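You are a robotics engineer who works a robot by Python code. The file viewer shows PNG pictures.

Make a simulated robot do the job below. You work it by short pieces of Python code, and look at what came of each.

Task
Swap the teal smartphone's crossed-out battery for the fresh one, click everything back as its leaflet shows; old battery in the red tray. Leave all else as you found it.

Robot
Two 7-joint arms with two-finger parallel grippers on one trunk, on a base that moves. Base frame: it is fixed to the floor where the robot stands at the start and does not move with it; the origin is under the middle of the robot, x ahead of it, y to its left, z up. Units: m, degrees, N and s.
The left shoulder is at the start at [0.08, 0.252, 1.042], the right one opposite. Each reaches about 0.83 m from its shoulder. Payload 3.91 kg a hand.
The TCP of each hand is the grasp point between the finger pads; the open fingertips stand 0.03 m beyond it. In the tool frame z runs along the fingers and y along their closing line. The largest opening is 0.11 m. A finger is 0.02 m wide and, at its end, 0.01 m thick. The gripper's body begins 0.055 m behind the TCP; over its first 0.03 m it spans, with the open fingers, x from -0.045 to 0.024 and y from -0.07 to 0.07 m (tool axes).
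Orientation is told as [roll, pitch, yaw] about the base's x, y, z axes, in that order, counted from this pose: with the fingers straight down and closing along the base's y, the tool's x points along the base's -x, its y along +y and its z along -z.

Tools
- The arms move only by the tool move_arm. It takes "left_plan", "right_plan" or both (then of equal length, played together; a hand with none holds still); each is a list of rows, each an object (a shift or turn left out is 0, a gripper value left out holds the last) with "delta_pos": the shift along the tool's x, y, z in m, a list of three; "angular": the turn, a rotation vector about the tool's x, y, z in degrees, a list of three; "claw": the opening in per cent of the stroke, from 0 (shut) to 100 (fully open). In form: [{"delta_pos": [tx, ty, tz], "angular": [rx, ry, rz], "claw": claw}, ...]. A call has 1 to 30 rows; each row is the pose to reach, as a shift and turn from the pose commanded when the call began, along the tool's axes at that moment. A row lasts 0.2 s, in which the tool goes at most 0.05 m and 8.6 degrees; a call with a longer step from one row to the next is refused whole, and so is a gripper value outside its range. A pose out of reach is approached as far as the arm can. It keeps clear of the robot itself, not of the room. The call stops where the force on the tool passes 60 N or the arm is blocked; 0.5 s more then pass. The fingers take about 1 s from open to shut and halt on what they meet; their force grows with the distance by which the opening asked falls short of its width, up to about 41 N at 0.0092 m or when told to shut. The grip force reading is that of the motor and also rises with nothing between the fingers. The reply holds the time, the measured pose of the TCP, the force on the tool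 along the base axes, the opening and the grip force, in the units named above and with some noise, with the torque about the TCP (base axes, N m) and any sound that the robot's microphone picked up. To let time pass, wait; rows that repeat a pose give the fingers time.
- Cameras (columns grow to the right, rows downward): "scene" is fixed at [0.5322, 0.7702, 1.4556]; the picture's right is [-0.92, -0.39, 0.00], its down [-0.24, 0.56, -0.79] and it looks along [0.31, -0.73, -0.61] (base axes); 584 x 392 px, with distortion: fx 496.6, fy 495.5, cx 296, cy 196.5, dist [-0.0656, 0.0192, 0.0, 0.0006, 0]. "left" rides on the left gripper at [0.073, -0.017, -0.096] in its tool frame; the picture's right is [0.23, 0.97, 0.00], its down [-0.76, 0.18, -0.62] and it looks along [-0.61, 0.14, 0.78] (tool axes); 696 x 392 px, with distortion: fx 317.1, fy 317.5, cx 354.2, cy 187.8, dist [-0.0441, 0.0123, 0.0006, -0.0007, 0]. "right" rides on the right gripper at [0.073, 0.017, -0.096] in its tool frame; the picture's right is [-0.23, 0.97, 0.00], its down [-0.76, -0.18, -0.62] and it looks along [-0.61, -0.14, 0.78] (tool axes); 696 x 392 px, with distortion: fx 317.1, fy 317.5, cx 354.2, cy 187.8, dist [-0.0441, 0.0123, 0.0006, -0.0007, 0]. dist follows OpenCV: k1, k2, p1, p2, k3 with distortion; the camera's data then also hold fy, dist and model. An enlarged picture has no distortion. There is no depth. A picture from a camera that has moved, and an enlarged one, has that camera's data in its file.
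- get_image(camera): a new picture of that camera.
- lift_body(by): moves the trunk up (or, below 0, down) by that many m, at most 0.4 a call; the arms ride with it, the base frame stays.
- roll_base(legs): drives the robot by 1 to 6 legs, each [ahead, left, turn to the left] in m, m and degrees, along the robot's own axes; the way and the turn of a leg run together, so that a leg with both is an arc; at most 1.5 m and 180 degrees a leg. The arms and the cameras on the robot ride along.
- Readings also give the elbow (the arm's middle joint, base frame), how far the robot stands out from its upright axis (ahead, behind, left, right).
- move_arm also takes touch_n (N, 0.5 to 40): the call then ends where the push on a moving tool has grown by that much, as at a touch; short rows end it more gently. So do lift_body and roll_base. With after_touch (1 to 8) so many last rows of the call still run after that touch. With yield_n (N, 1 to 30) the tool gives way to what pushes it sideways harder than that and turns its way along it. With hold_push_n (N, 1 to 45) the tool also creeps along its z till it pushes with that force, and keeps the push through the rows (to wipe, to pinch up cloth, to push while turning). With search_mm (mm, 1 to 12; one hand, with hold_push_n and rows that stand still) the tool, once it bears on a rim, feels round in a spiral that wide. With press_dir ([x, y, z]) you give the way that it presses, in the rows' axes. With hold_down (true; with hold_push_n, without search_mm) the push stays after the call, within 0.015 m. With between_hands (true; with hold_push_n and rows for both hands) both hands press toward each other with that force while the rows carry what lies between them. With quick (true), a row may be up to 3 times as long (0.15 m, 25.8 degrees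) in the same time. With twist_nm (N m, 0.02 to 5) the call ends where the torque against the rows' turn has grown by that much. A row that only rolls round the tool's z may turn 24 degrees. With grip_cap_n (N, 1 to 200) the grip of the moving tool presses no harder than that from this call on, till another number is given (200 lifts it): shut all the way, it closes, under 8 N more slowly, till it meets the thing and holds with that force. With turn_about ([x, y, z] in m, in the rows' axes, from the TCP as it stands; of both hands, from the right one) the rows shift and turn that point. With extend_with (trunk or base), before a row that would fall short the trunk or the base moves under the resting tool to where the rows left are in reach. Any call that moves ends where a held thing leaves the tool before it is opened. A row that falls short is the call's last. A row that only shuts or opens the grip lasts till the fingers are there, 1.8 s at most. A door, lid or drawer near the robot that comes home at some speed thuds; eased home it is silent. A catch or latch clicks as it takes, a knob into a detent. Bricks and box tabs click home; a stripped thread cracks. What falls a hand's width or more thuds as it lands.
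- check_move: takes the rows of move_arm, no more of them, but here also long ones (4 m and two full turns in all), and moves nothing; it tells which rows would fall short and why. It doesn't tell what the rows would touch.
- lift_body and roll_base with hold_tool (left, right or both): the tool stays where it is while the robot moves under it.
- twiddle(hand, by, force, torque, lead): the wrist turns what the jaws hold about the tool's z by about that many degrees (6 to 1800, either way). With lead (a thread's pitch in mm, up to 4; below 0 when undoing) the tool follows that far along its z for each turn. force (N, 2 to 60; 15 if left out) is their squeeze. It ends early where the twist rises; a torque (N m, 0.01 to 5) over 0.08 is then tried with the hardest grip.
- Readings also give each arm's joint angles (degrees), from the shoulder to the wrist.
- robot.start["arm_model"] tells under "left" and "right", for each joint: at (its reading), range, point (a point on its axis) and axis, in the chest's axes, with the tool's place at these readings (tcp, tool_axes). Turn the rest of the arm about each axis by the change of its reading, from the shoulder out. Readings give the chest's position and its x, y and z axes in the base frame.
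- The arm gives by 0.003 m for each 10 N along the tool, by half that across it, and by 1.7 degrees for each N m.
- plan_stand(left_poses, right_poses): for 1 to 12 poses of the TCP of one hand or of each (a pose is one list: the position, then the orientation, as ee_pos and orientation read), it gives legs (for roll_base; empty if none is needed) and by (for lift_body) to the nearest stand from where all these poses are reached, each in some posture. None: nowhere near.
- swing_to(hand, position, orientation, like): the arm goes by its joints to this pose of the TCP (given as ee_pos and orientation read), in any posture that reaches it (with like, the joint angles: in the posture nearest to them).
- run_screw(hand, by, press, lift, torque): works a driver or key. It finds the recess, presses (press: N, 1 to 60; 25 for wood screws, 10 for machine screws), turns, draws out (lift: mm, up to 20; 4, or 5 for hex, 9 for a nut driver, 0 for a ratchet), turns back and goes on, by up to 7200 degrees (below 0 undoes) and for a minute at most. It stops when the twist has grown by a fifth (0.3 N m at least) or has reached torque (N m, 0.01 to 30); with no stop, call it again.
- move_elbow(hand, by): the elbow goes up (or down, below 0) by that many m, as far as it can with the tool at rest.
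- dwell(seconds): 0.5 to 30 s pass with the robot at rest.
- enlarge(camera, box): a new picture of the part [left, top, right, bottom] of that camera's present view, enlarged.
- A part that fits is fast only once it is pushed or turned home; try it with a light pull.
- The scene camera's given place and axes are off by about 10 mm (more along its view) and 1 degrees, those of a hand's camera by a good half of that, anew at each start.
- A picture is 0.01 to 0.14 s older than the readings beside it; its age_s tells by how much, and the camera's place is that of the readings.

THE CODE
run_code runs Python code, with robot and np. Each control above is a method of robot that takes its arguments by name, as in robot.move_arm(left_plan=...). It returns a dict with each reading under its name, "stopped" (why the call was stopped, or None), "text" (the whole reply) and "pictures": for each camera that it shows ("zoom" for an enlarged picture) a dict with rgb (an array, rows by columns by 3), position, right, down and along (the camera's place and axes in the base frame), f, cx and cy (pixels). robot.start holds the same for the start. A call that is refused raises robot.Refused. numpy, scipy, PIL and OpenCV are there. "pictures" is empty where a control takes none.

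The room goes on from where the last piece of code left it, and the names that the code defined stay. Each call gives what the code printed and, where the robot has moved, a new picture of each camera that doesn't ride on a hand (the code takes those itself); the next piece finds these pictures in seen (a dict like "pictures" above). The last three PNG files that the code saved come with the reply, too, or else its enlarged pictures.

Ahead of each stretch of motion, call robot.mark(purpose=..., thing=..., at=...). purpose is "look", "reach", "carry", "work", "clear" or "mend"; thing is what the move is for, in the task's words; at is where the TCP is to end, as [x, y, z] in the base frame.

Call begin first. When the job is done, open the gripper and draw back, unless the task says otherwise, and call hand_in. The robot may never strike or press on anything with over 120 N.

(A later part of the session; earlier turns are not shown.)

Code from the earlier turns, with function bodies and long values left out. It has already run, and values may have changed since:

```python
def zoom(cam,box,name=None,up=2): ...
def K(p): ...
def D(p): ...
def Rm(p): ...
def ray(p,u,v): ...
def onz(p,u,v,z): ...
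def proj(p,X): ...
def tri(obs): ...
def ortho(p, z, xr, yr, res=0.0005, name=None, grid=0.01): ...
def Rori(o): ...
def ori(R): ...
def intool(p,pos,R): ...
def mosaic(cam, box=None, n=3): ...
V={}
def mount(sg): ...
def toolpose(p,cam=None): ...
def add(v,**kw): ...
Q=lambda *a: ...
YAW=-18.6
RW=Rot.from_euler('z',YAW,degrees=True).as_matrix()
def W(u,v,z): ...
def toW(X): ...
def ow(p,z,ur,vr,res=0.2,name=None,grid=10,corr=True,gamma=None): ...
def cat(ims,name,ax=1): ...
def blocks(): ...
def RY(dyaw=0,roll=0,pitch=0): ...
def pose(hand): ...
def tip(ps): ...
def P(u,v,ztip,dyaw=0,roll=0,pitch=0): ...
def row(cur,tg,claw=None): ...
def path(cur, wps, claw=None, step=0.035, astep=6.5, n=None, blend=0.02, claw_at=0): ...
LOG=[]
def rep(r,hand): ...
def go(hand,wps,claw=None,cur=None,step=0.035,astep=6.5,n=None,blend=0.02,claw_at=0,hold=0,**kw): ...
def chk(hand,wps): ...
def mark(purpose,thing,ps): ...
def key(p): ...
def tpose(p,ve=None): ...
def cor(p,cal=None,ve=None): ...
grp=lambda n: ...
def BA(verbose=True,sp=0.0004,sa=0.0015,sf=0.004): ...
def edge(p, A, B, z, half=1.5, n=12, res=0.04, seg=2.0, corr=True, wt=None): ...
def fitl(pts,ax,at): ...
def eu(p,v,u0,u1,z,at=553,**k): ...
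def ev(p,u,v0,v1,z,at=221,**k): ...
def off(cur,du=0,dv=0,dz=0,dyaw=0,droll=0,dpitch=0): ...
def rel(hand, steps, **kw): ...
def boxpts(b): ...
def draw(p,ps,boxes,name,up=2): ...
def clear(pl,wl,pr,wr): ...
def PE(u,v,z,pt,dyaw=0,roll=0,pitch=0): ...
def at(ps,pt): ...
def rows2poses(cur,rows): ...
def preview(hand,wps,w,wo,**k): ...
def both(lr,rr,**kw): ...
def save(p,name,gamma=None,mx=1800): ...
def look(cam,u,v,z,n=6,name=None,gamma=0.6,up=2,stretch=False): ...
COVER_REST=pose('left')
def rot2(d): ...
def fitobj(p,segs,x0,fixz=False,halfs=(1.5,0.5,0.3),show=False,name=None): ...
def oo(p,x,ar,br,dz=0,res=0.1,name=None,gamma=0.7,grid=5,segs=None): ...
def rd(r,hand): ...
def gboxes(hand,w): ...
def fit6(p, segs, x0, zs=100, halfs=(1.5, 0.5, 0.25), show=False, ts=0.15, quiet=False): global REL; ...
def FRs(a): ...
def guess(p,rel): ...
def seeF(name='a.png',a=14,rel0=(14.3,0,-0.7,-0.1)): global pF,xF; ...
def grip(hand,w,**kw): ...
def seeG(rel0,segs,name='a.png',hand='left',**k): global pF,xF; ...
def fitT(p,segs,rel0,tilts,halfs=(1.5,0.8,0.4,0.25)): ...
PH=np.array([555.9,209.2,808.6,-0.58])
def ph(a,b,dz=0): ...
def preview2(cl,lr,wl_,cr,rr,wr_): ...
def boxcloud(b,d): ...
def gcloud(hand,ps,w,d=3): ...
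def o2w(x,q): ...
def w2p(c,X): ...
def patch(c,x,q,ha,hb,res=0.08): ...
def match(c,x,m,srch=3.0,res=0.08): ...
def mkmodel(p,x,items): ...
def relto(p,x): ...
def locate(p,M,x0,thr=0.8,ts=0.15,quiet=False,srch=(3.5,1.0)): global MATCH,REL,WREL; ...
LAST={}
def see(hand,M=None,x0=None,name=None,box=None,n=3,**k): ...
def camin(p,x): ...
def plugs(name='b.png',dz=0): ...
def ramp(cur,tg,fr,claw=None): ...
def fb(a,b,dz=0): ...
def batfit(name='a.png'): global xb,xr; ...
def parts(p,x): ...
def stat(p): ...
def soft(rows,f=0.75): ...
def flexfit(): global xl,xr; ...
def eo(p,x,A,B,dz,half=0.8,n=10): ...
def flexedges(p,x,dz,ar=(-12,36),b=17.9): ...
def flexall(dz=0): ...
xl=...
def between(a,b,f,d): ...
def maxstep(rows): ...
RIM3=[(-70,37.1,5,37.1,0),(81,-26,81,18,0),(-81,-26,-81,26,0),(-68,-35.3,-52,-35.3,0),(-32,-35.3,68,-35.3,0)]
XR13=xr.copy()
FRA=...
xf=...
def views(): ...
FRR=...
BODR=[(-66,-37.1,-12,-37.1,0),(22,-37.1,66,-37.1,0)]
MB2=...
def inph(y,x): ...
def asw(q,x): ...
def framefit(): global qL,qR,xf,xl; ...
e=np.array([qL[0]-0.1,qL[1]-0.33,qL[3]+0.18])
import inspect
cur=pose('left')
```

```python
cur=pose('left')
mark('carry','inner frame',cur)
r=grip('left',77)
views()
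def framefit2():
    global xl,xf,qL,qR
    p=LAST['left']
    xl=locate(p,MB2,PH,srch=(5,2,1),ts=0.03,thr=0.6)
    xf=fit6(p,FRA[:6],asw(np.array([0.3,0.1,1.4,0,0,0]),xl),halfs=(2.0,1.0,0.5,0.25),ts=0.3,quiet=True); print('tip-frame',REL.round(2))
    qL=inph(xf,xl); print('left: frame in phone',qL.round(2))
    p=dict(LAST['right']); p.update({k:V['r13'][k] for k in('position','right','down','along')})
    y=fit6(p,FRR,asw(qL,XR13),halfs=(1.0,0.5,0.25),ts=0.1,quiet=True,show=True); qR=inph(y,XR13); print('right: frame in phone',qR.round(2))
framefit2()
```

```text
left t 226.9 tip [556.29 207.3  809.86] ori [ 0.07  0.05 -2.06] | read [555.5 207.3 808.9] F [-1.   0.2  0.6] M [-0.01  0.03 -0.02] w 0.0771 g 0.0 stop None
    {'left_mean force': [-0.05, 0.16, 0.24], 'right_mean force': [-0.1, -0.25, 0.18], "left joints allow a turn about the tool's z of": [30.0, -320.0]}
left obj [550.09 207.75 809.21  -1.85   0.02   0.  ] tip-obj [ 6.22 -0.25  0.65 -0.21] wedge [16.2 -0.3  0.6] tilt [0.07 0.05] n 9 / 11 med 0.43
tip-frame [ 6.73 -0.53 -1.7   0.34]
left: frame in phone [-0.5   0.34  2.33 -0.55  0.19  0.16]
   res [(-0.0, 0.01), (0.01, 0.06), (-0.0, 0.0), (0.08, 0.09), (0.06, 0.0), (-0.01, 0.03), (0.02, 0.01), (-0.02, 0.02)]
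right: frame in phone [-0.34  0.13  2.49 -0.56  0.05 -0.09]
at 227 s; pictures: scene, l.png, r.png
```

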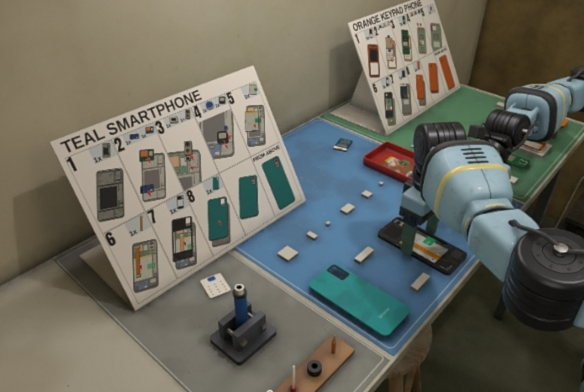

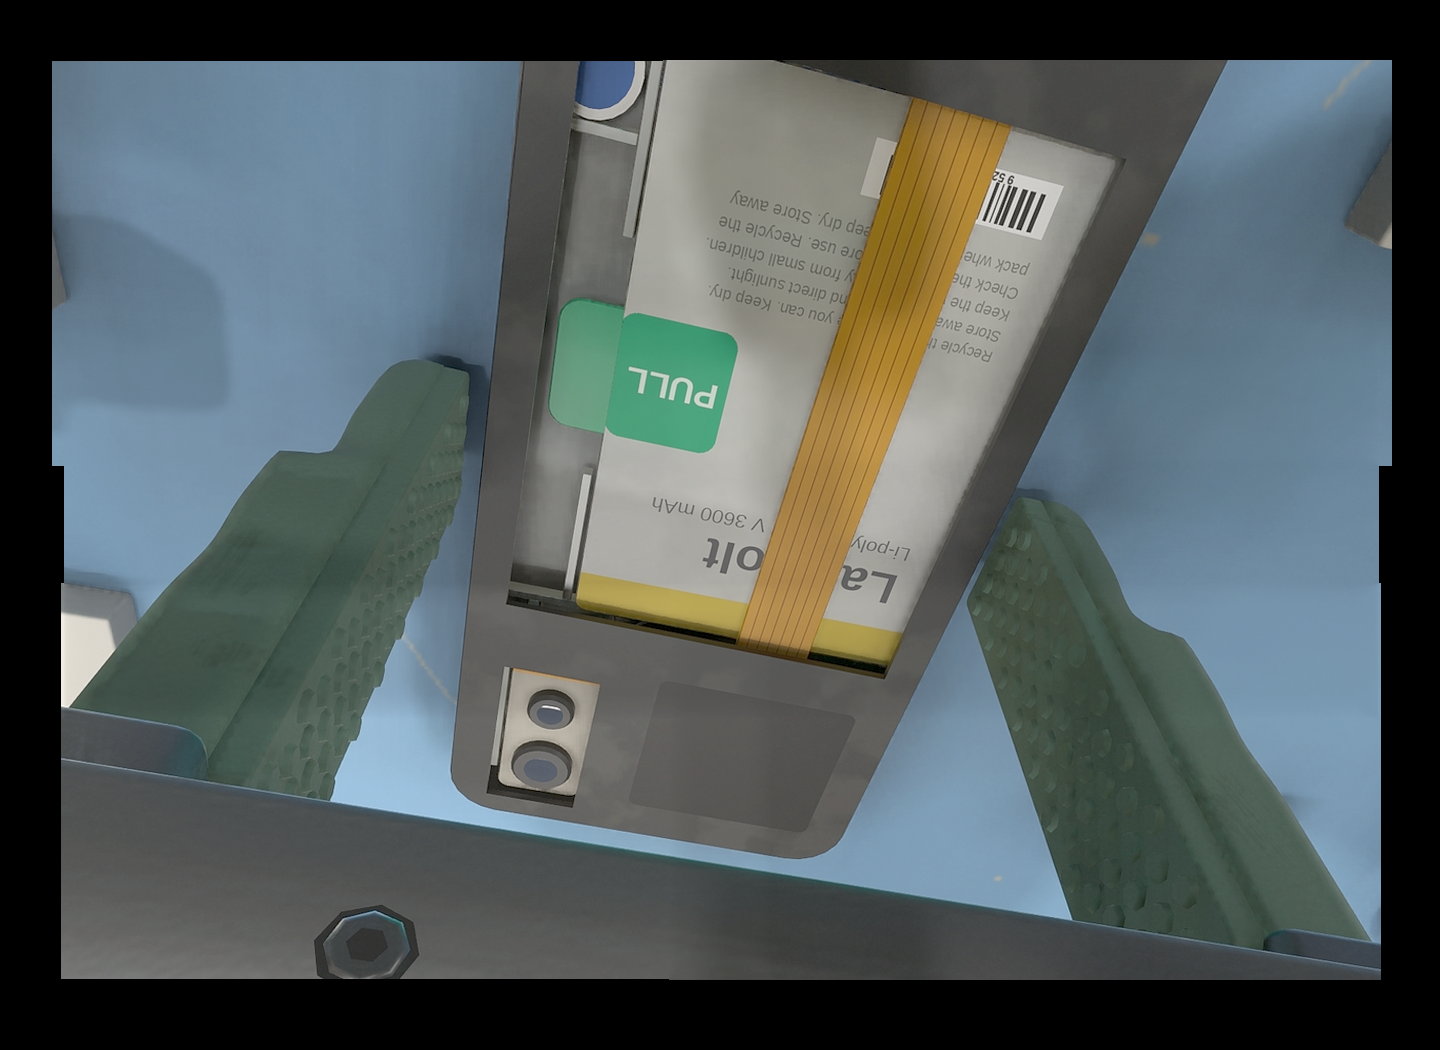

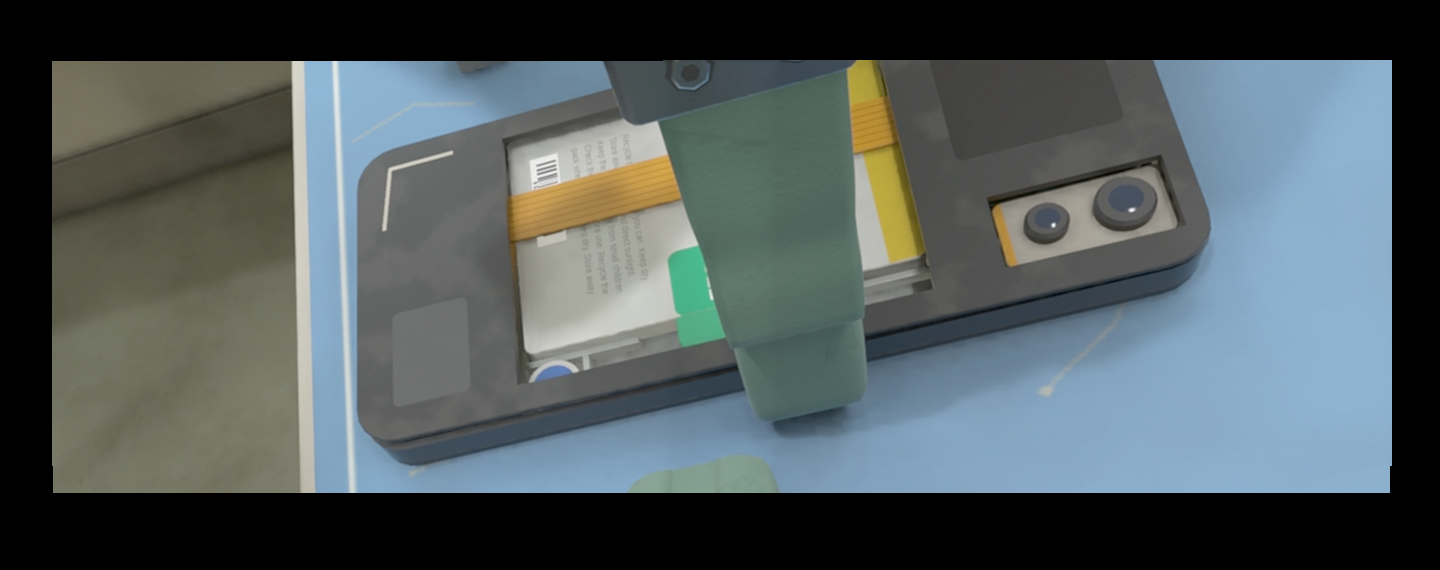

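```python
views(); framefit2()
print([round(qL[0]-0.1,2),round(qL[1]-0.33,2),round(qL[3]+0.18,2)])
p=mosaic('right',[230,10,520,130],4); print(p['rgb'].shape); save(p,'r.png',0.5)
```

```text
left obj [550.09 207.75 809.21  -1.85   0.02   0.  ] tip-obj [ 6.22 -0.25  0.64 -0.21] wedge [16.2 -0.3  0.6] tilt [0.07 0.05] n 9 / 11 med 0.43
tip-frame [ 6.73 -0.53 -1.7   0.34]
left: frame in phone [-0.51  0.34  2.33 -0.55  0.19  0.16]
   res [(-0.0, 0.01), (0.0, 0.06), (-0.0, 0.01), (0.07, 0.08), (0.06, 0.01), (-0.0, 0.03), (0.02, 0.01), (-0.02, 0.04)]
right: frame in phone [-0.34  0.13  2.49 -0.56  0.06 -0.09]
[np.float64(-0.61), np.float64(0.01), np.float64(-0.37)]
(680, 1360, 3)
at 227 s; pictures: l.png, r.png
```

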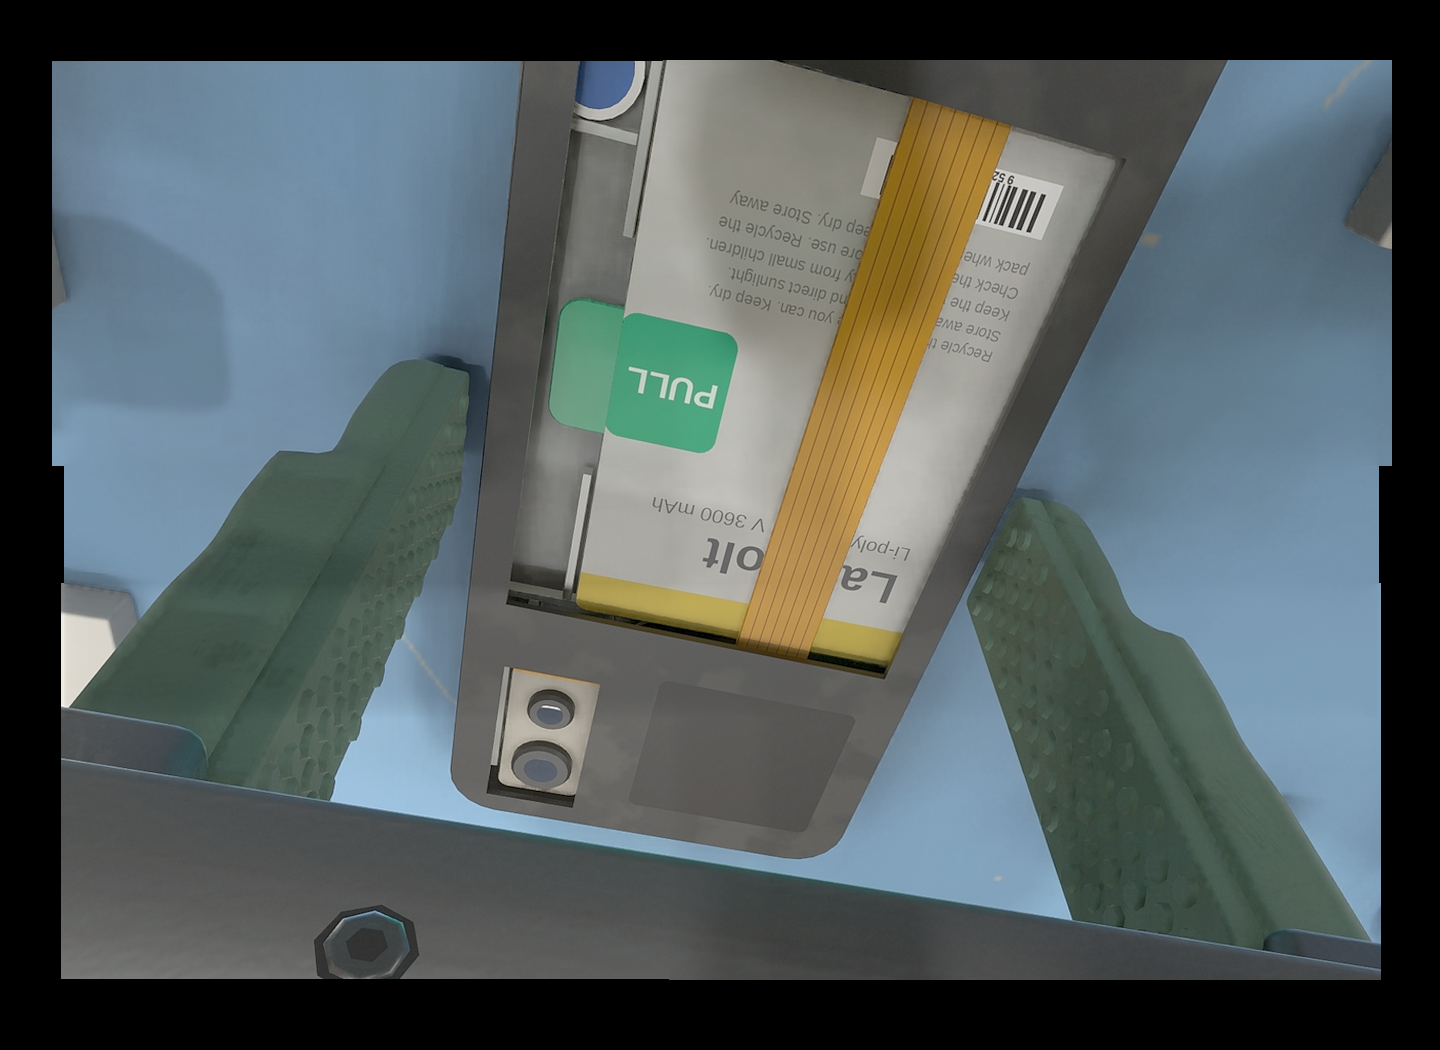

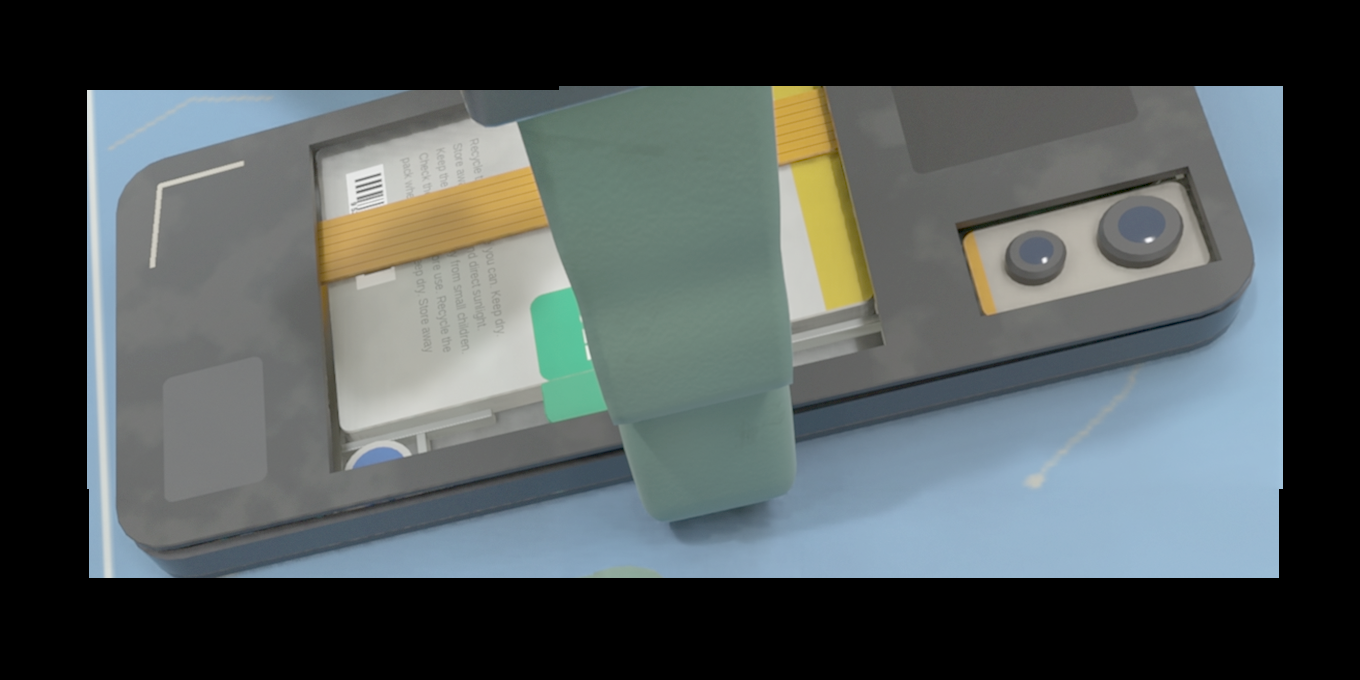

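```python
cur=pose('left')
mark('reach','inner frame',off(cur,-6.2,0.6,5.5))
r=rel('left',[(0,0.2,2.5,0),(-1,0.4,5.5,0),(-4,0.55,6.5,0,65),(-6.2,0.6,6.0,0,65),(-6.2,0.6,5.5,0,65)])
views(); framefit2()
```

```text
left t 228.2 tip [548.99 208.17 813.82] ori [ 0.04 -0.08 -1.96] | read [546.1 207.3 813.5] F [-0.3 -0.1  0.1] M [ 0.   -0.03 -0.01] w 0.0647 g 0.1 stop None
    {"left joints allow a turn about the tool's z of": [30.0, -320.0]}
left obj [550.46 207.04 808.04  -1.81   0.02   0.01] tip-obj [-1.5   1.08  5.78 -0.15] wedge [8.5 1.1 5.8] tilt [ 0.04 -0.08] n 6 / 10 med 0.49
tip-frame [-0.99  0.74  3.35  0.37]
left: frame in phone [-0.52  0.34  2.43 -0.52  0.16  0.11]
   res [(-0.0, 0.02), (0.01, 0.06), (-0.0, 0.0), (0.07, 0.1), (0.05, 0.01), (0.01, 0.02), (0.02, 0.01), (-0.03, 0.02)]
right: frame in phone [-0.32  0.09  2.52 -0.56  0.06 -0.09]
at 228 s; pictures: scene, l.png, r.png
```

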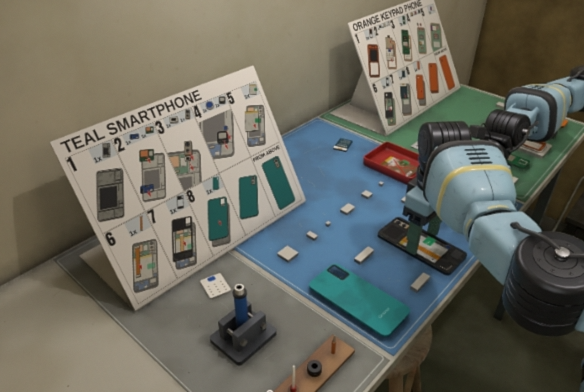

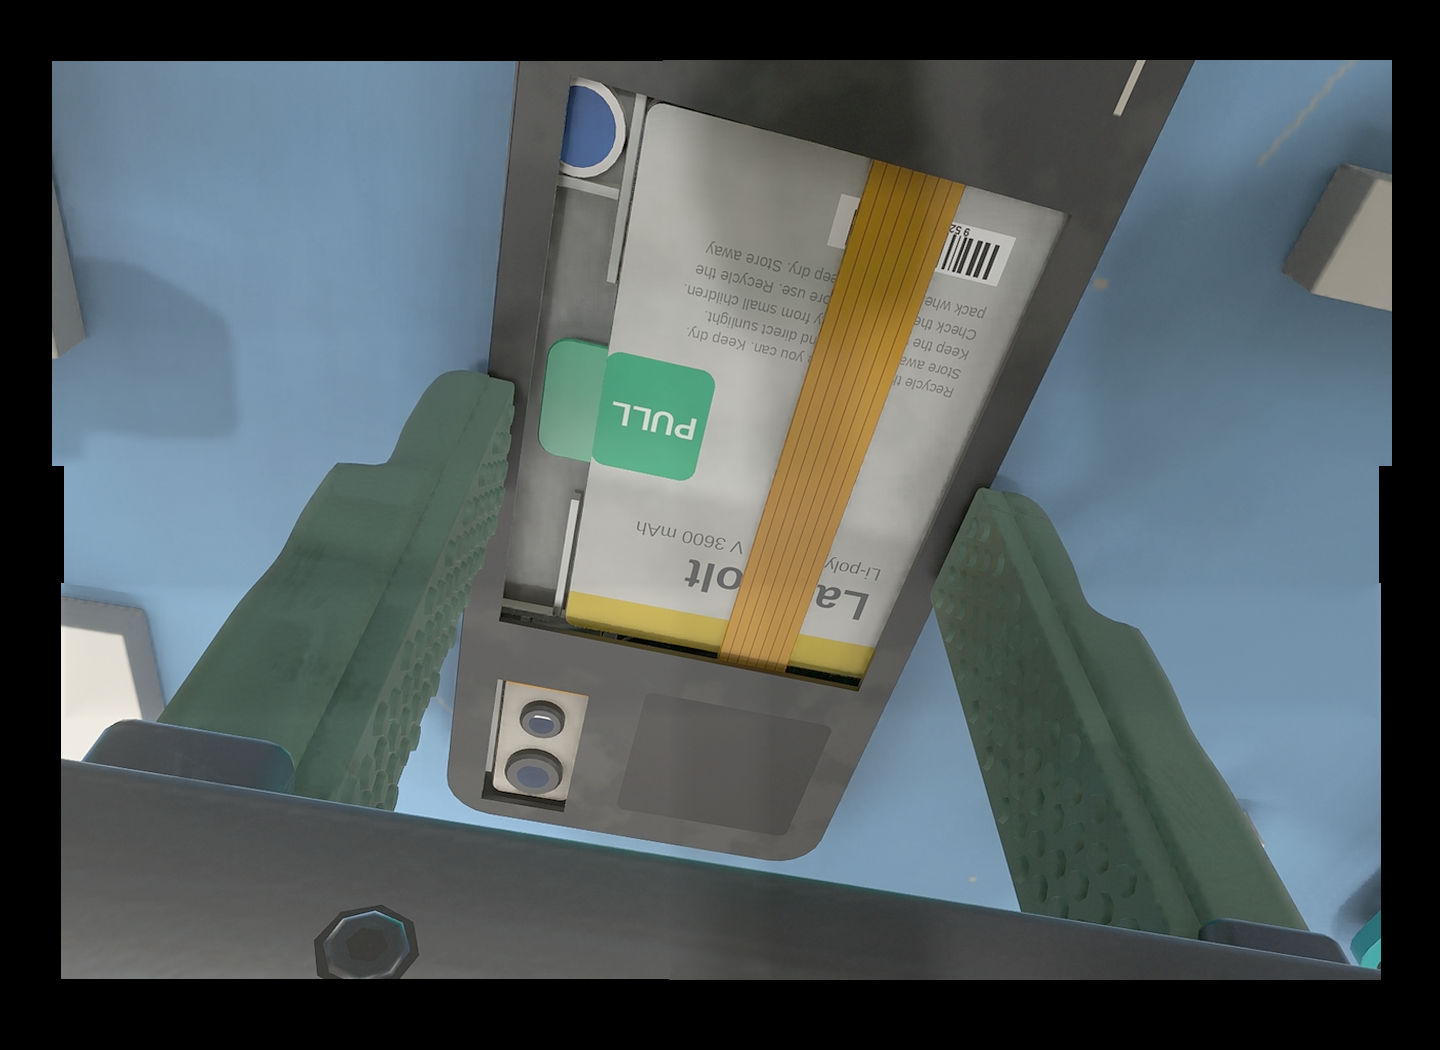

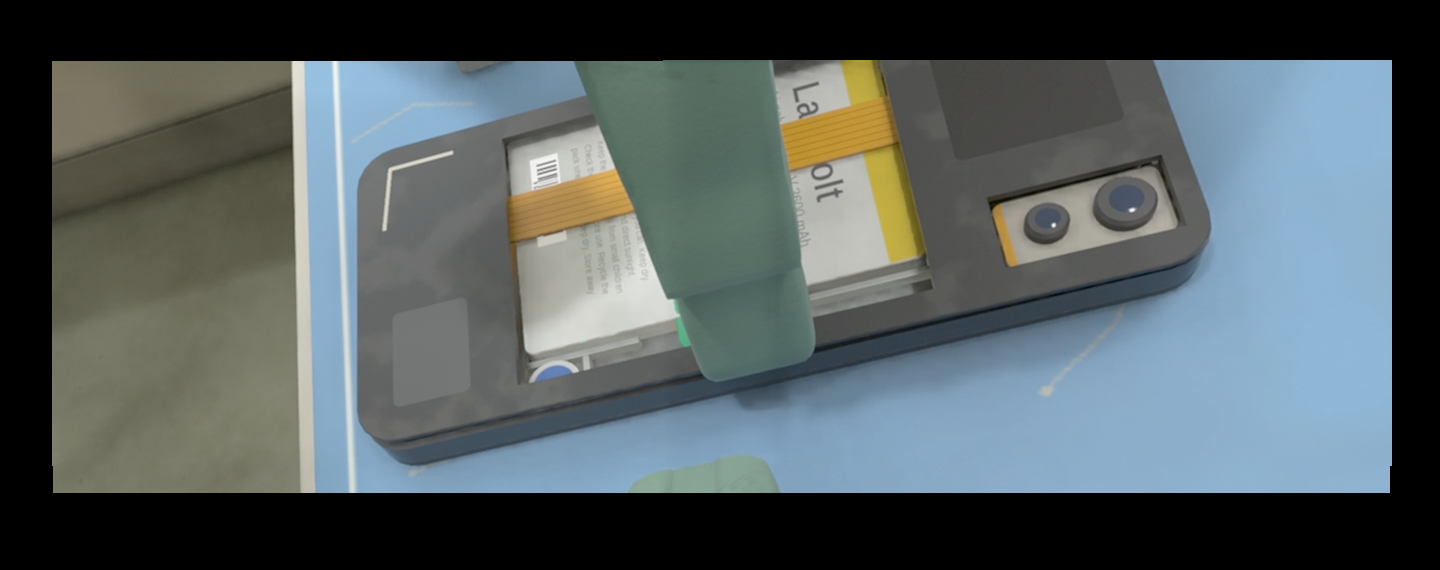

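```python
for i,(h,ps,r) in enumerate(LOG):
    F=np.array(r[h+'_contact_force'])@RW
    if abs(F[2])>3 or 'heard' in r:
        o=ori(ps[1]); o[2]-=YAW
        print(i,h,r['time'],tip(ps).round(1),o.round(1),F.round(1),(np.array(r[h+'_moment'])@RW).round(2),r[h+'_width'],r.get('heard'),r['stopped'])
```

```text
8 right 14.7 [614.  193.7 817.1] [  0.9  51.1 -89.7] [-0.7 -0.7 18. ] [ 0.27 -0.05 -0.01] 0.0001 None None
9 left 16.4 [552.8 207.2 811.6] [ 0.2 -0.1 -0.7] [-0.2  0.3 -0.2] [ 0.02  0.01 -0.04] 0.0758 pop None
10 right 16.4 [613.8 193.8 817.2] [  1.   51.2 -89.6] [-0.7  0.4 17.4] [ 0.3  -0.02 -0.02] 0.0001 pop None
17 right 27.1 [613.6 192.  817.8] [  0.9  51.  -89.7] [ 0.7 -0.5 16.3] [ 0.26 -0.03  0.01] 0.0001 None None
23 right 34.9 [613.4 192.4 817.4] [  0.9  51.2 -89.7] [-1.2  0.  17.8] [ 0.31 -0.04  0.03] 0.0001 None stopped in row 5 (left hand): the held thing left the tool; the commanded pose is now the measured one
24 right 37.9 [613.6 193.  818.4] [  1.3  51.7 -89.4] [-0.6 -0.2 25.2] [ 0.43 -0.05 -0.01] 0.0001 None None
33 right 44.8 [614.  193.  818.4] [  1.3  51.8 -89.4] [ 0.6 -0.4 25.3] [ 0.43 -0.07  0.  ] 0.0001 None stopped in row 2 (left hand): the held thing left the tool; the commanded pose is now the measured one
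34 left 45.9 [570.1 208.  809.9] [ 0.1 -0.  -0.6] [ 2.2 -0.1  5.7] [ 0.02 -0.02  0.04] 0.0639 None None
38 left 49.4 [569.5 207.5 807.9] [ 0.1 -0.2 -0.5] [0.1 1.1 5.4] [0.03 0.05 0.  ] 0.0735 None None
40 right 50.3 [615.1 191.3 817.5] [  1.3  51.8 -89.6] [-0.4  0.3 26. ] [ 0.45 -0.06  0.01] 0.0001 None None
41 left 51.4 [570.3 208.5 806.7] [ 0.3  0.3 -0.5] [-0.6  0.3 -5.5] [-0.02  0.15  0.01] 0.073 None None
42 right 51.4 [615.3 191.4 817.7] [  1.2  51.8 -89.6] [ 0.2 -1.  25.9] [ 0.44 -0.06  0.05] 0.0001 None None
44 right 52.7 [614.2 190.5 817.3] [  0.4  50.6 -90.2] [0.8 1.1 4.9] [ 0.11 -0.02 -0.03] 0.0001 None None
46 left 55.4 [572.4 208.8 806.9] [-0.1 -0.3 -0.6] [ 2.6 -1.   3.4] [-0.08 -0.06 -0.04] 0.073 None None
48 right 57.6 [538.5 197.5 815.1] [  1.8  57.4 -89.1] [ 0.8  0.6 31.1] [0.63 0.01 0.01] 0.0001 None None
50 left 58.7 [572.6 209.5 806.3] [ 0.2 -0.  -0.6] [  0.2   2.4 -11.7] [-0.06 -0.08 -0.07] 0.073 None None
51 right 58.7 [538.6 197.5 815.2] [  1.7  57.5 -89.1] [-0.7 -0.4 30.6] [ 0.56 -0.01  0.01] 0.0001 None None
52 left 59.4 [572.4 209.4 806.4] [ 0.2 -0.1 -0.6] [  3.4   1.4 -17.7] [ 0.06 -0.13  0.04] 0.073 None None
53 right 59.4 [537.9 197.7 817.6] [  1.5  57.6 -89.2] [-0.5 -0.8 31.3] [ 0.64 -0.01  0.02] 0.0001 None None
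54 left 60.3 [573.1 207.6 817.1] [ 0.3 -0.5 -0.6] [ 0.8 -1.  -4.6] [ 0.05 -0.15  0.04] 0.0722 pop None
55 right 60.3 [537.7 197.7 815.6] [  1.9  57.5 -89. ] [ 0.5 -0.7 31.9] [ 0.55 -0.04  0.04] 0.0001 pop None
63 left 73.0 [525.4 229.9 815.4] [ -1.   54.8 111.1] [ 0.9  1.2 22.2] [-0.34 -0.16  0.02] 0.0 None None
64 right 74.4 [547.1 220.9 809.4] [  0.   -0.1 -90.7] [ 1.4 -0.7  4.2] [-0.04  0.19  0.02] 0.1097 None None
65 right 75.3 [547.5 217.9 809.2] [ -0.2   0.  -90.7] [ 0.6 -0.6  4.1] [-0.01  0.04  0.01] 0.1034 None None
68 right 78.7 [548.5 220.7 808.5] [ -0.1   0.2 -90.9] [ 0.9 -0.   4.3] [-0.01  0.09 -0.02] 0.1037 None None
69 right 79.3 [548.  220.4 807.4] [ -0.2   0.2 -90.8] [0.1 0.6 8.5] [-0.04  0.1  -0.01] 0.1037 None None
70 left 79.9 [522.9 230.5 815. ] [ -1.3  55.1 110.8] [ 0.1 -0.8 29.9] [-0.52 -0.21  0.03] 0.0 None None
71 right 80.5 [548.  220.3 807.4] [ -0.1   0.4 -90.8] [2.1 0.5 8.1] [-0.05  0.11  0.05] 0.1032 None None
76 right 89.2 [597.9 218.9 811.5] [ -0.   10.1 179.2] [-0.5 -0.2 -0.1] [ 0.05 -0.02  0.  ] 0.0128 pop None
82 left 95.6 [547.5 196.6 811.4] [-0.1 51.7 89. ] [-2.2 -0.1 33.2] [-0.58  0.62  0.  ] 0.0885 None None
98 right 198.6 [545.  189.5 811.2] [ -0.   45.4 -90.1] [ 0.4 -1.8  4.5] [0.04 0.01 0.01] 0.0165 None None
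105 right 209.3 [595.3 218.1 807.3] [  0.3   9.7 178.2] [-2.4 -0.4  7.2] [-0.02  0.1  -0.02] 0.0129 None None
107 left 211.9 [498.5 216.5 817.3] [ -0.4  57.4 112.5] [0.2 0.4 9.9] [-0.18 -0.06 -0.01] 0.0 snap None
109 right 213.4 [594.5 217.9 808.6] [  0.2   9.8 178. ] [ 0.5  0.9 -4.3] [ 0.02 -0.09 -0.04] 0.0129 None None
118 left 224.9 [555.7 207.7 809.4] [-0.  -0.  -2.1] [-0.8  0.1  4.1] [0.04 0.07 0.02] 0.0729 None None
at 228 s; pictures: none, as the robot has not moved
```

```python
cur=pose('left')
mark('work','inner frame',off(cur,0,0,-3.8))
r=rel('left',[(0.3,-0.3,-1.5,0),(0.5,-0.5,-2.8,0),(0.7,-0.5,-4.2,0),(0.8,-0.5,-6.2,0),(0.9,-0.5,-9,0),(0.9,-0.5,-12,0),(0.9,-0.5,-14.5,0),(0.9,-0.5,-15.5,0)])
views(); framefit2()
```

```text
left t 230.0 tip [550.42 207.52 811.42] ori [ 0.01 -0.4  -1.94] | read [548.2 207.5 810.2] F [-2.6  2.3 20.5] M [0.01 0.13 0.03] w 0.0647 g 0.1 stop None
    {"left joints allow a turn about the tool's z of": [30.0, -320.0], 'heard': 'snap'}
left obj [551.13 207.11 809.73  -1.84   0.02   0.  ] tip-obj [-0.73  0.38  1.69 -0.11] wedge [9.3 0.4 1.8] tilt [ 0.01 -0.4 ] n 7 / 10 med 0.47
tip-frame [-0.51  0.08  0.4   0.35]
left: frame in phone [-0.21  0.29  1.29 -0.46  0.14  0.16]
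   res [(0.02, 0.09), (0.01, 0.03), (-0.0, 0.01), (0.01, 0.1), (0.01, 0.04), (-0.04, 0.08), (-0.01, 0.01), (0.02, 0.01)]
right: frame in phone [-0.22 -1.9   2.95 -0.89  0.27 -1.03]
at 230 s; pictures: scene, l.png, r.png
```

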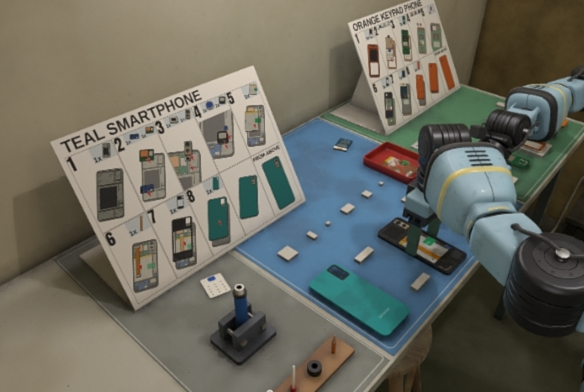

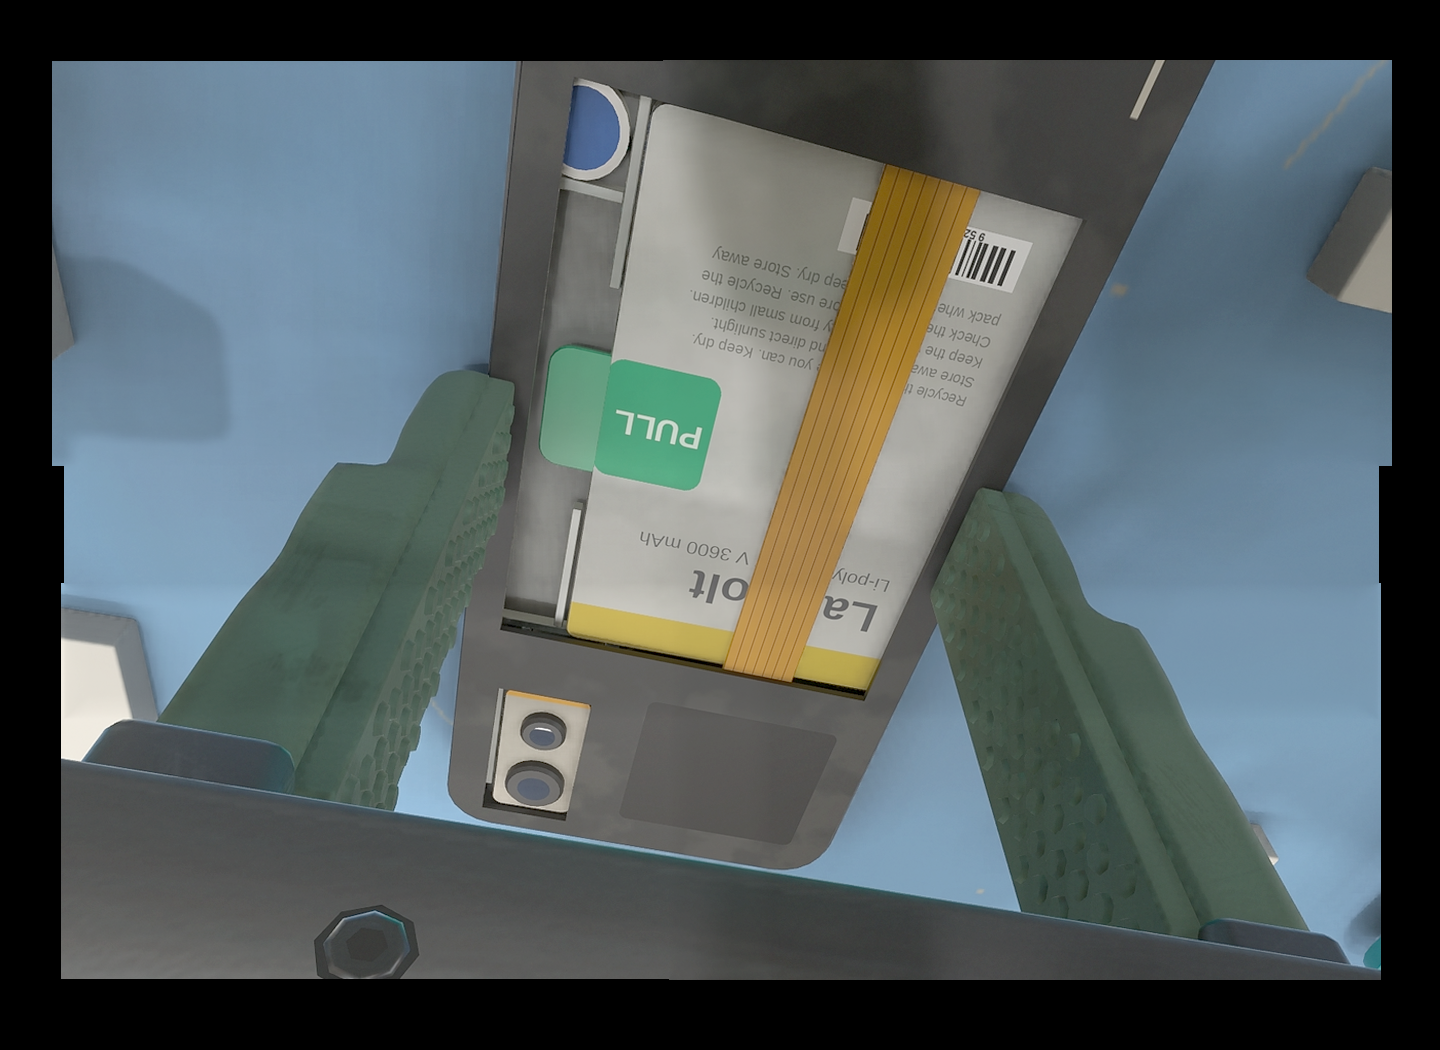

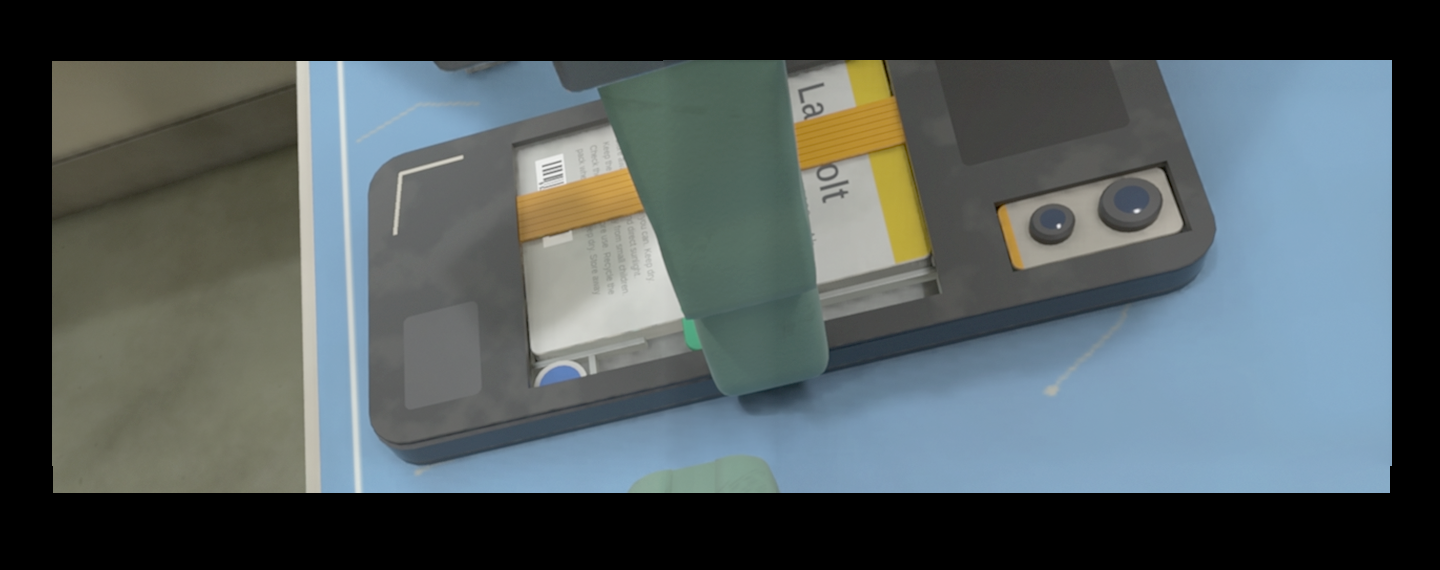

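```python
V['lF2']=LAST['left']
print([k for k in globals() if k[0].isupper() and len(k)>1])
print(list(V.keys()))
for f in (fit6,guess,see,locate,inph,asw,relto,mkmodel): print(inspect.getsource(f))
print(FRA); print(FRR); print(BODR); print(RIM3); print(XR13, COVER_REST)
save(V['l5'],'a.png',0.7); save(V['l10'],'b.png',0.7); save(V['l3'],'c.png',0.7)
```

```text
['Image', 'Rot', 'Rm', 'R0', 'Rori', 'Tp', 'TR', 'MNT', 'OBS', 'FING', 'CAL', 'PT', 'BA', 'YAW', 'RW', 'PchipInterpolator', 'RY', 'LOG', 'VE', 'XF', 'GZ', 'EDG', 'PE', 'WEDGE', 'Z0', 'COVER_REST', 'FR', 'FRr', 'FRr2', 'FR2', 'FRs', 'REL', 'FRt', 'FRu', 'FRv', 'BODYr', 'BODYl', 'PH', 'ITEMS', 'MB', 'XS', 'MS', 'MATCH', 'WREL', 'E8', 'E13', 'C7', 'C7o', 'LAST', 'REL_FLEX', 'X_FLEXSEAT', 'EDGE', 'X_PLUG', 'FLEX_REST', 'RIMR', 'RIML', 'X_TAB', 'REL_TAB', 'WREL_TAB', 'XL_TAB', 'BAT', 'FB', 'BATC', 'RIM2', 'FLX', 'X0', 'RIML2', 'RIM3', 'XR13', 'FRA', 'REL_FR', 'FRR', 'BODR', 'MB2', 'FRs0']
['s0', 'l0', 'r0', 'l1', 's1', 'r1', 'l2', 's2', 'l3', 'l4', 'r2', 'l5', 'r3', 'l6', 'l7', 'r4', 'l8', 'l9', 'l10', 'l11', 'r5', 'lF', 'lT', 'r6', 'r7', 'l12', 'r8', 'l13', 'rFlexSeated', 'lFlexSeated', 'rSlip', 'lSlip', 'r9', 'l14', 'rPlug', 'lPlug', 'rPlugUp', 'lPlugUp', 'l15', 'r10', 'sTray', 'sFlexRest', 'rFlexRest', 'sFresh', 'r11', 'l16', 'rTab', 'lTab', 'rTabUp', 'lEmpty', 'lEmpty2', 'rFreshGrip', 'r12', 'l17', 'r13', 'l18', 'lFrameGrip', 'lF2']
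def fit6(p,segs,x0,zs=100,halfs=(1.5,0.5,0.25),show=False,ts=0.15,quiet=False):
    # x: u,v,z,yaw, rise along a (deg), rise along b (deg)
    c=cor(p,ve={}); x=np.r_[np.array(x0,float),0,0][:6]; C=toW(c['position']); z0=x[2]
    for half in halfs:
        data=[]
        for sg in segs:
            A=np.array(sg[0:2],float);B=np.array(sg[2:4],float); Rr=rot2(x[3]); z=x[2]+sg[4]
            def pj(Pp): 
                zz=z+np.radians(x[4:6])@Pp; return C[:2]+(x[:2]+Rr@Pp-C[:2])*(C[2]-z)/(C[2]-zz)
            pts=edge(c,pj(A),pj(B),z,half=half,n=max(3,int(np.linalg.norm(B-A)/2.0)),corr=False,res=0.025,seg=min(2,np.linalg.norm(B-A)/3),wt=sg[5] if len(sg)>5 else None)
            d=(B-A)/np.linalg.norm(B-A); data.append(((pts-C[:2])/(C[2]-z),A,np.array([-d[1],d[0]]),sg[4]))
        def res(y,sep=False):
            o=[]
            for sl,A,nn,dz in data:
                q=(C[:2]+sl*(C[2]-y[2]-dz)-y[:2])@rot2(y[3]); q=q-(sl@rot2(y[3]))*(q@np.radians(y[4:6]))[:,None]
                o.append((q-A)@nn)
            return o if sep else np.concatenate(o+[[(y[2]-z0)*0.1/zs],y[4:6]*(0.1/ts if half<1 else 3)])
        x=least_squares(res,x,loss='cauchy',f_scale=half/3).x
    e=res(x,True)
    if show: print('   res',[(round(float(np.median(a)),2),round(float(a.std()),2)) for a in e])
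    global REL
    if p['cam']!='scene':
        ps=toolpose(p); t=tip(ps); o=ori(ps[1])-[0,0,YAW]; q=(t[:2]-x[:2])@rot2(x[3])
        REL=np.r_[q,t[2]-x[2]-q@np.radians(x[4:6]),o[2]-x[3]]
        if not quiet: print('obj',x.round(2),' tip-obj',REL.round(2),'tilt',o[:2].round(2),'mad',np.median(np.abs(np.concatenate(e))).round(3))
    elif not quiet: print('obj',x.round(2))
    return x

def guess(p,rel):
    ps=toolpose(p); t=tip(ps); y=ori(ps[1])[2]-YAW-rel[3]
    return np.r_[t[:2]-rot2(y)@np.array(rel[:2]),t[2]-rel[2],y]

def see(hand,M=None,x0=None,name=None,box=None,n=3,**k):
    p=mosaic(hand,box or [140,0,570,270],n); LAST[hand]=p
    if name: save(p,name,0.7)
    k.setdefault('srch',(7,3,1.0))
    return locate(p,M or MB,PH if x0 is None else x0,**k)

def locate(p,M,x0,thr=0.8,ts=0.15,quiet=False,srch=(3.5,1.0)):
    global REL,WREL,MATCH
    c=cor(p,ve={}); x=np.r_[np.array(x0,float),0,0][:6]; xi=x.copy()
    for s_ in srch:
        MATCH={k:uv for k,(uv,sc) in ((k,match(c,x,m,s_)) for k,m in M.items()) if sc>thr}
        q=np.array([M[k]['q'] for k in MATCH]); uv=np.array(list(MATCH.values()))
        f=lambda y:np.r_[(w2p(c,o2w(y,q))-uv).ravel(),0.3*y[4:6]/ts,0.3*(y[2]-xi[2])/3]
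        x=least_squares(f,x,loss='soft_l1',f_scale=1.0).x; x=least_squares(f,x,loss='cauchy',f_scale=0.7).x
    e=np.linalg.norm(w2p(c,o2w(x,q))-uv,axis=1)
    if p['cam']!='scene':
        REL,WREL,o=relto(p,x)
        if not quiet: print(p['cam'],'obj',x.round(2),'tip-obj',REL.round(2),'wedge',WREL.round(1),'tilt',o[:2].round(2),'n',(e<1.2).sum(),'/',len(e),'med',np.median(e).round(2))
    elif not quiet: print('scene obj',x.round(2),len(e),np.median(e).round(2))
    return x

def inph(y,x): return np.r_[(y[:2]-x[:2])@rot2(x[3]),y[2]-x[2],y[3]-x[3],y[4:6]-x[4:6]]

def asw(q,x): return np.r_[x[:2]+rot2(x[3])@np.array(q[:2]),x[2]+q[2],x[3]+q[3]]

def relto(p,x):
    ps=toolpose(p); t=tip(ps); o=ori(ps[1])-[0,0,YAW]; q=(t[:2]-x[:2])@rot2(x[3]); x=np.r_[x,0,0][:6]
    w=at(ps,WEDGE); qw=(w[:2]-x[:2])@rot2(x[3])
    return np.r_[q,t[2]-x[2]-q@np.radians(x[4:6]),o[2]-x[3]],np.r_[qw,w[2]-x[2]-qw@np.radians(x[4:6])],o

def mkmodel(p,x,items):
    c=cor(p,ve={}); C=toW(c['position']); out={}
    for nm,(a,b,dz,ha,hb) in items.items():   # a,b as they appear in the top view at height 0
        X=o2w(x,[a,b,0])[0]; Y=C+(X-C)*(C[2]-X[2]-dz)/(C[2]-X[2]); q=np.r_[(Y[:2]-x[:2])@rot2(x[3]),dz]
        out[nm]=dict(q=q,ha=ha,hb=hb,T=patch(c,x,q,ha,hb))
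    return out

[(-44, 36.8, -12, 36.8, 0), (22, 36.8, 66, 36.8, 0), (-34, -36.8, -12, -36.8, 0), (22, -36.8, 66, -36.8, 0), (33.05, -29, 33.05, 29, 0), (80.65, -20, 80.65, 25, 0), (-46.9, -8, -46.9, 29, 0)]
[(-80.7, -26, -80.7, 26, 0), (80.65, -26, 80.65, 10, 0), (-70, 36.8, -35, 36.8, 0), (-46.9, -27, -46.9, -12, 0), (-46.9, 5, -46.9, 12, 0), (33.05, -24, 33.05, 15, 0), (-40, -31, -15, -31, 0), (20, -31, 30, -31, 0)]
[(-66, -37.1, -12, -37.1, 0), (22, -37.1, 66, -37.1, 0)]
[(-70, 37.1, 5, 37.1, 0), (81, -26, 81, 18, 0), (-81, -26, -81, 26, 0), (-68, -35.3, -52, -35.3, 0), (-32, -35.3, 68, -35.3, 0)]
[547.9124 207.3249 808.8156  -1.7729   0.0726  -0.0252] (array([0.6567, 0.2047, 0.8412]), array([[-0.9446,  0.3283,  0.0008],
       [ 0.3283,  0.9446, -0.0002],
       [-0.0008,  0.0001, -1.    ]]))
at 230 s; pictures: a.png, b.png, c.png
```

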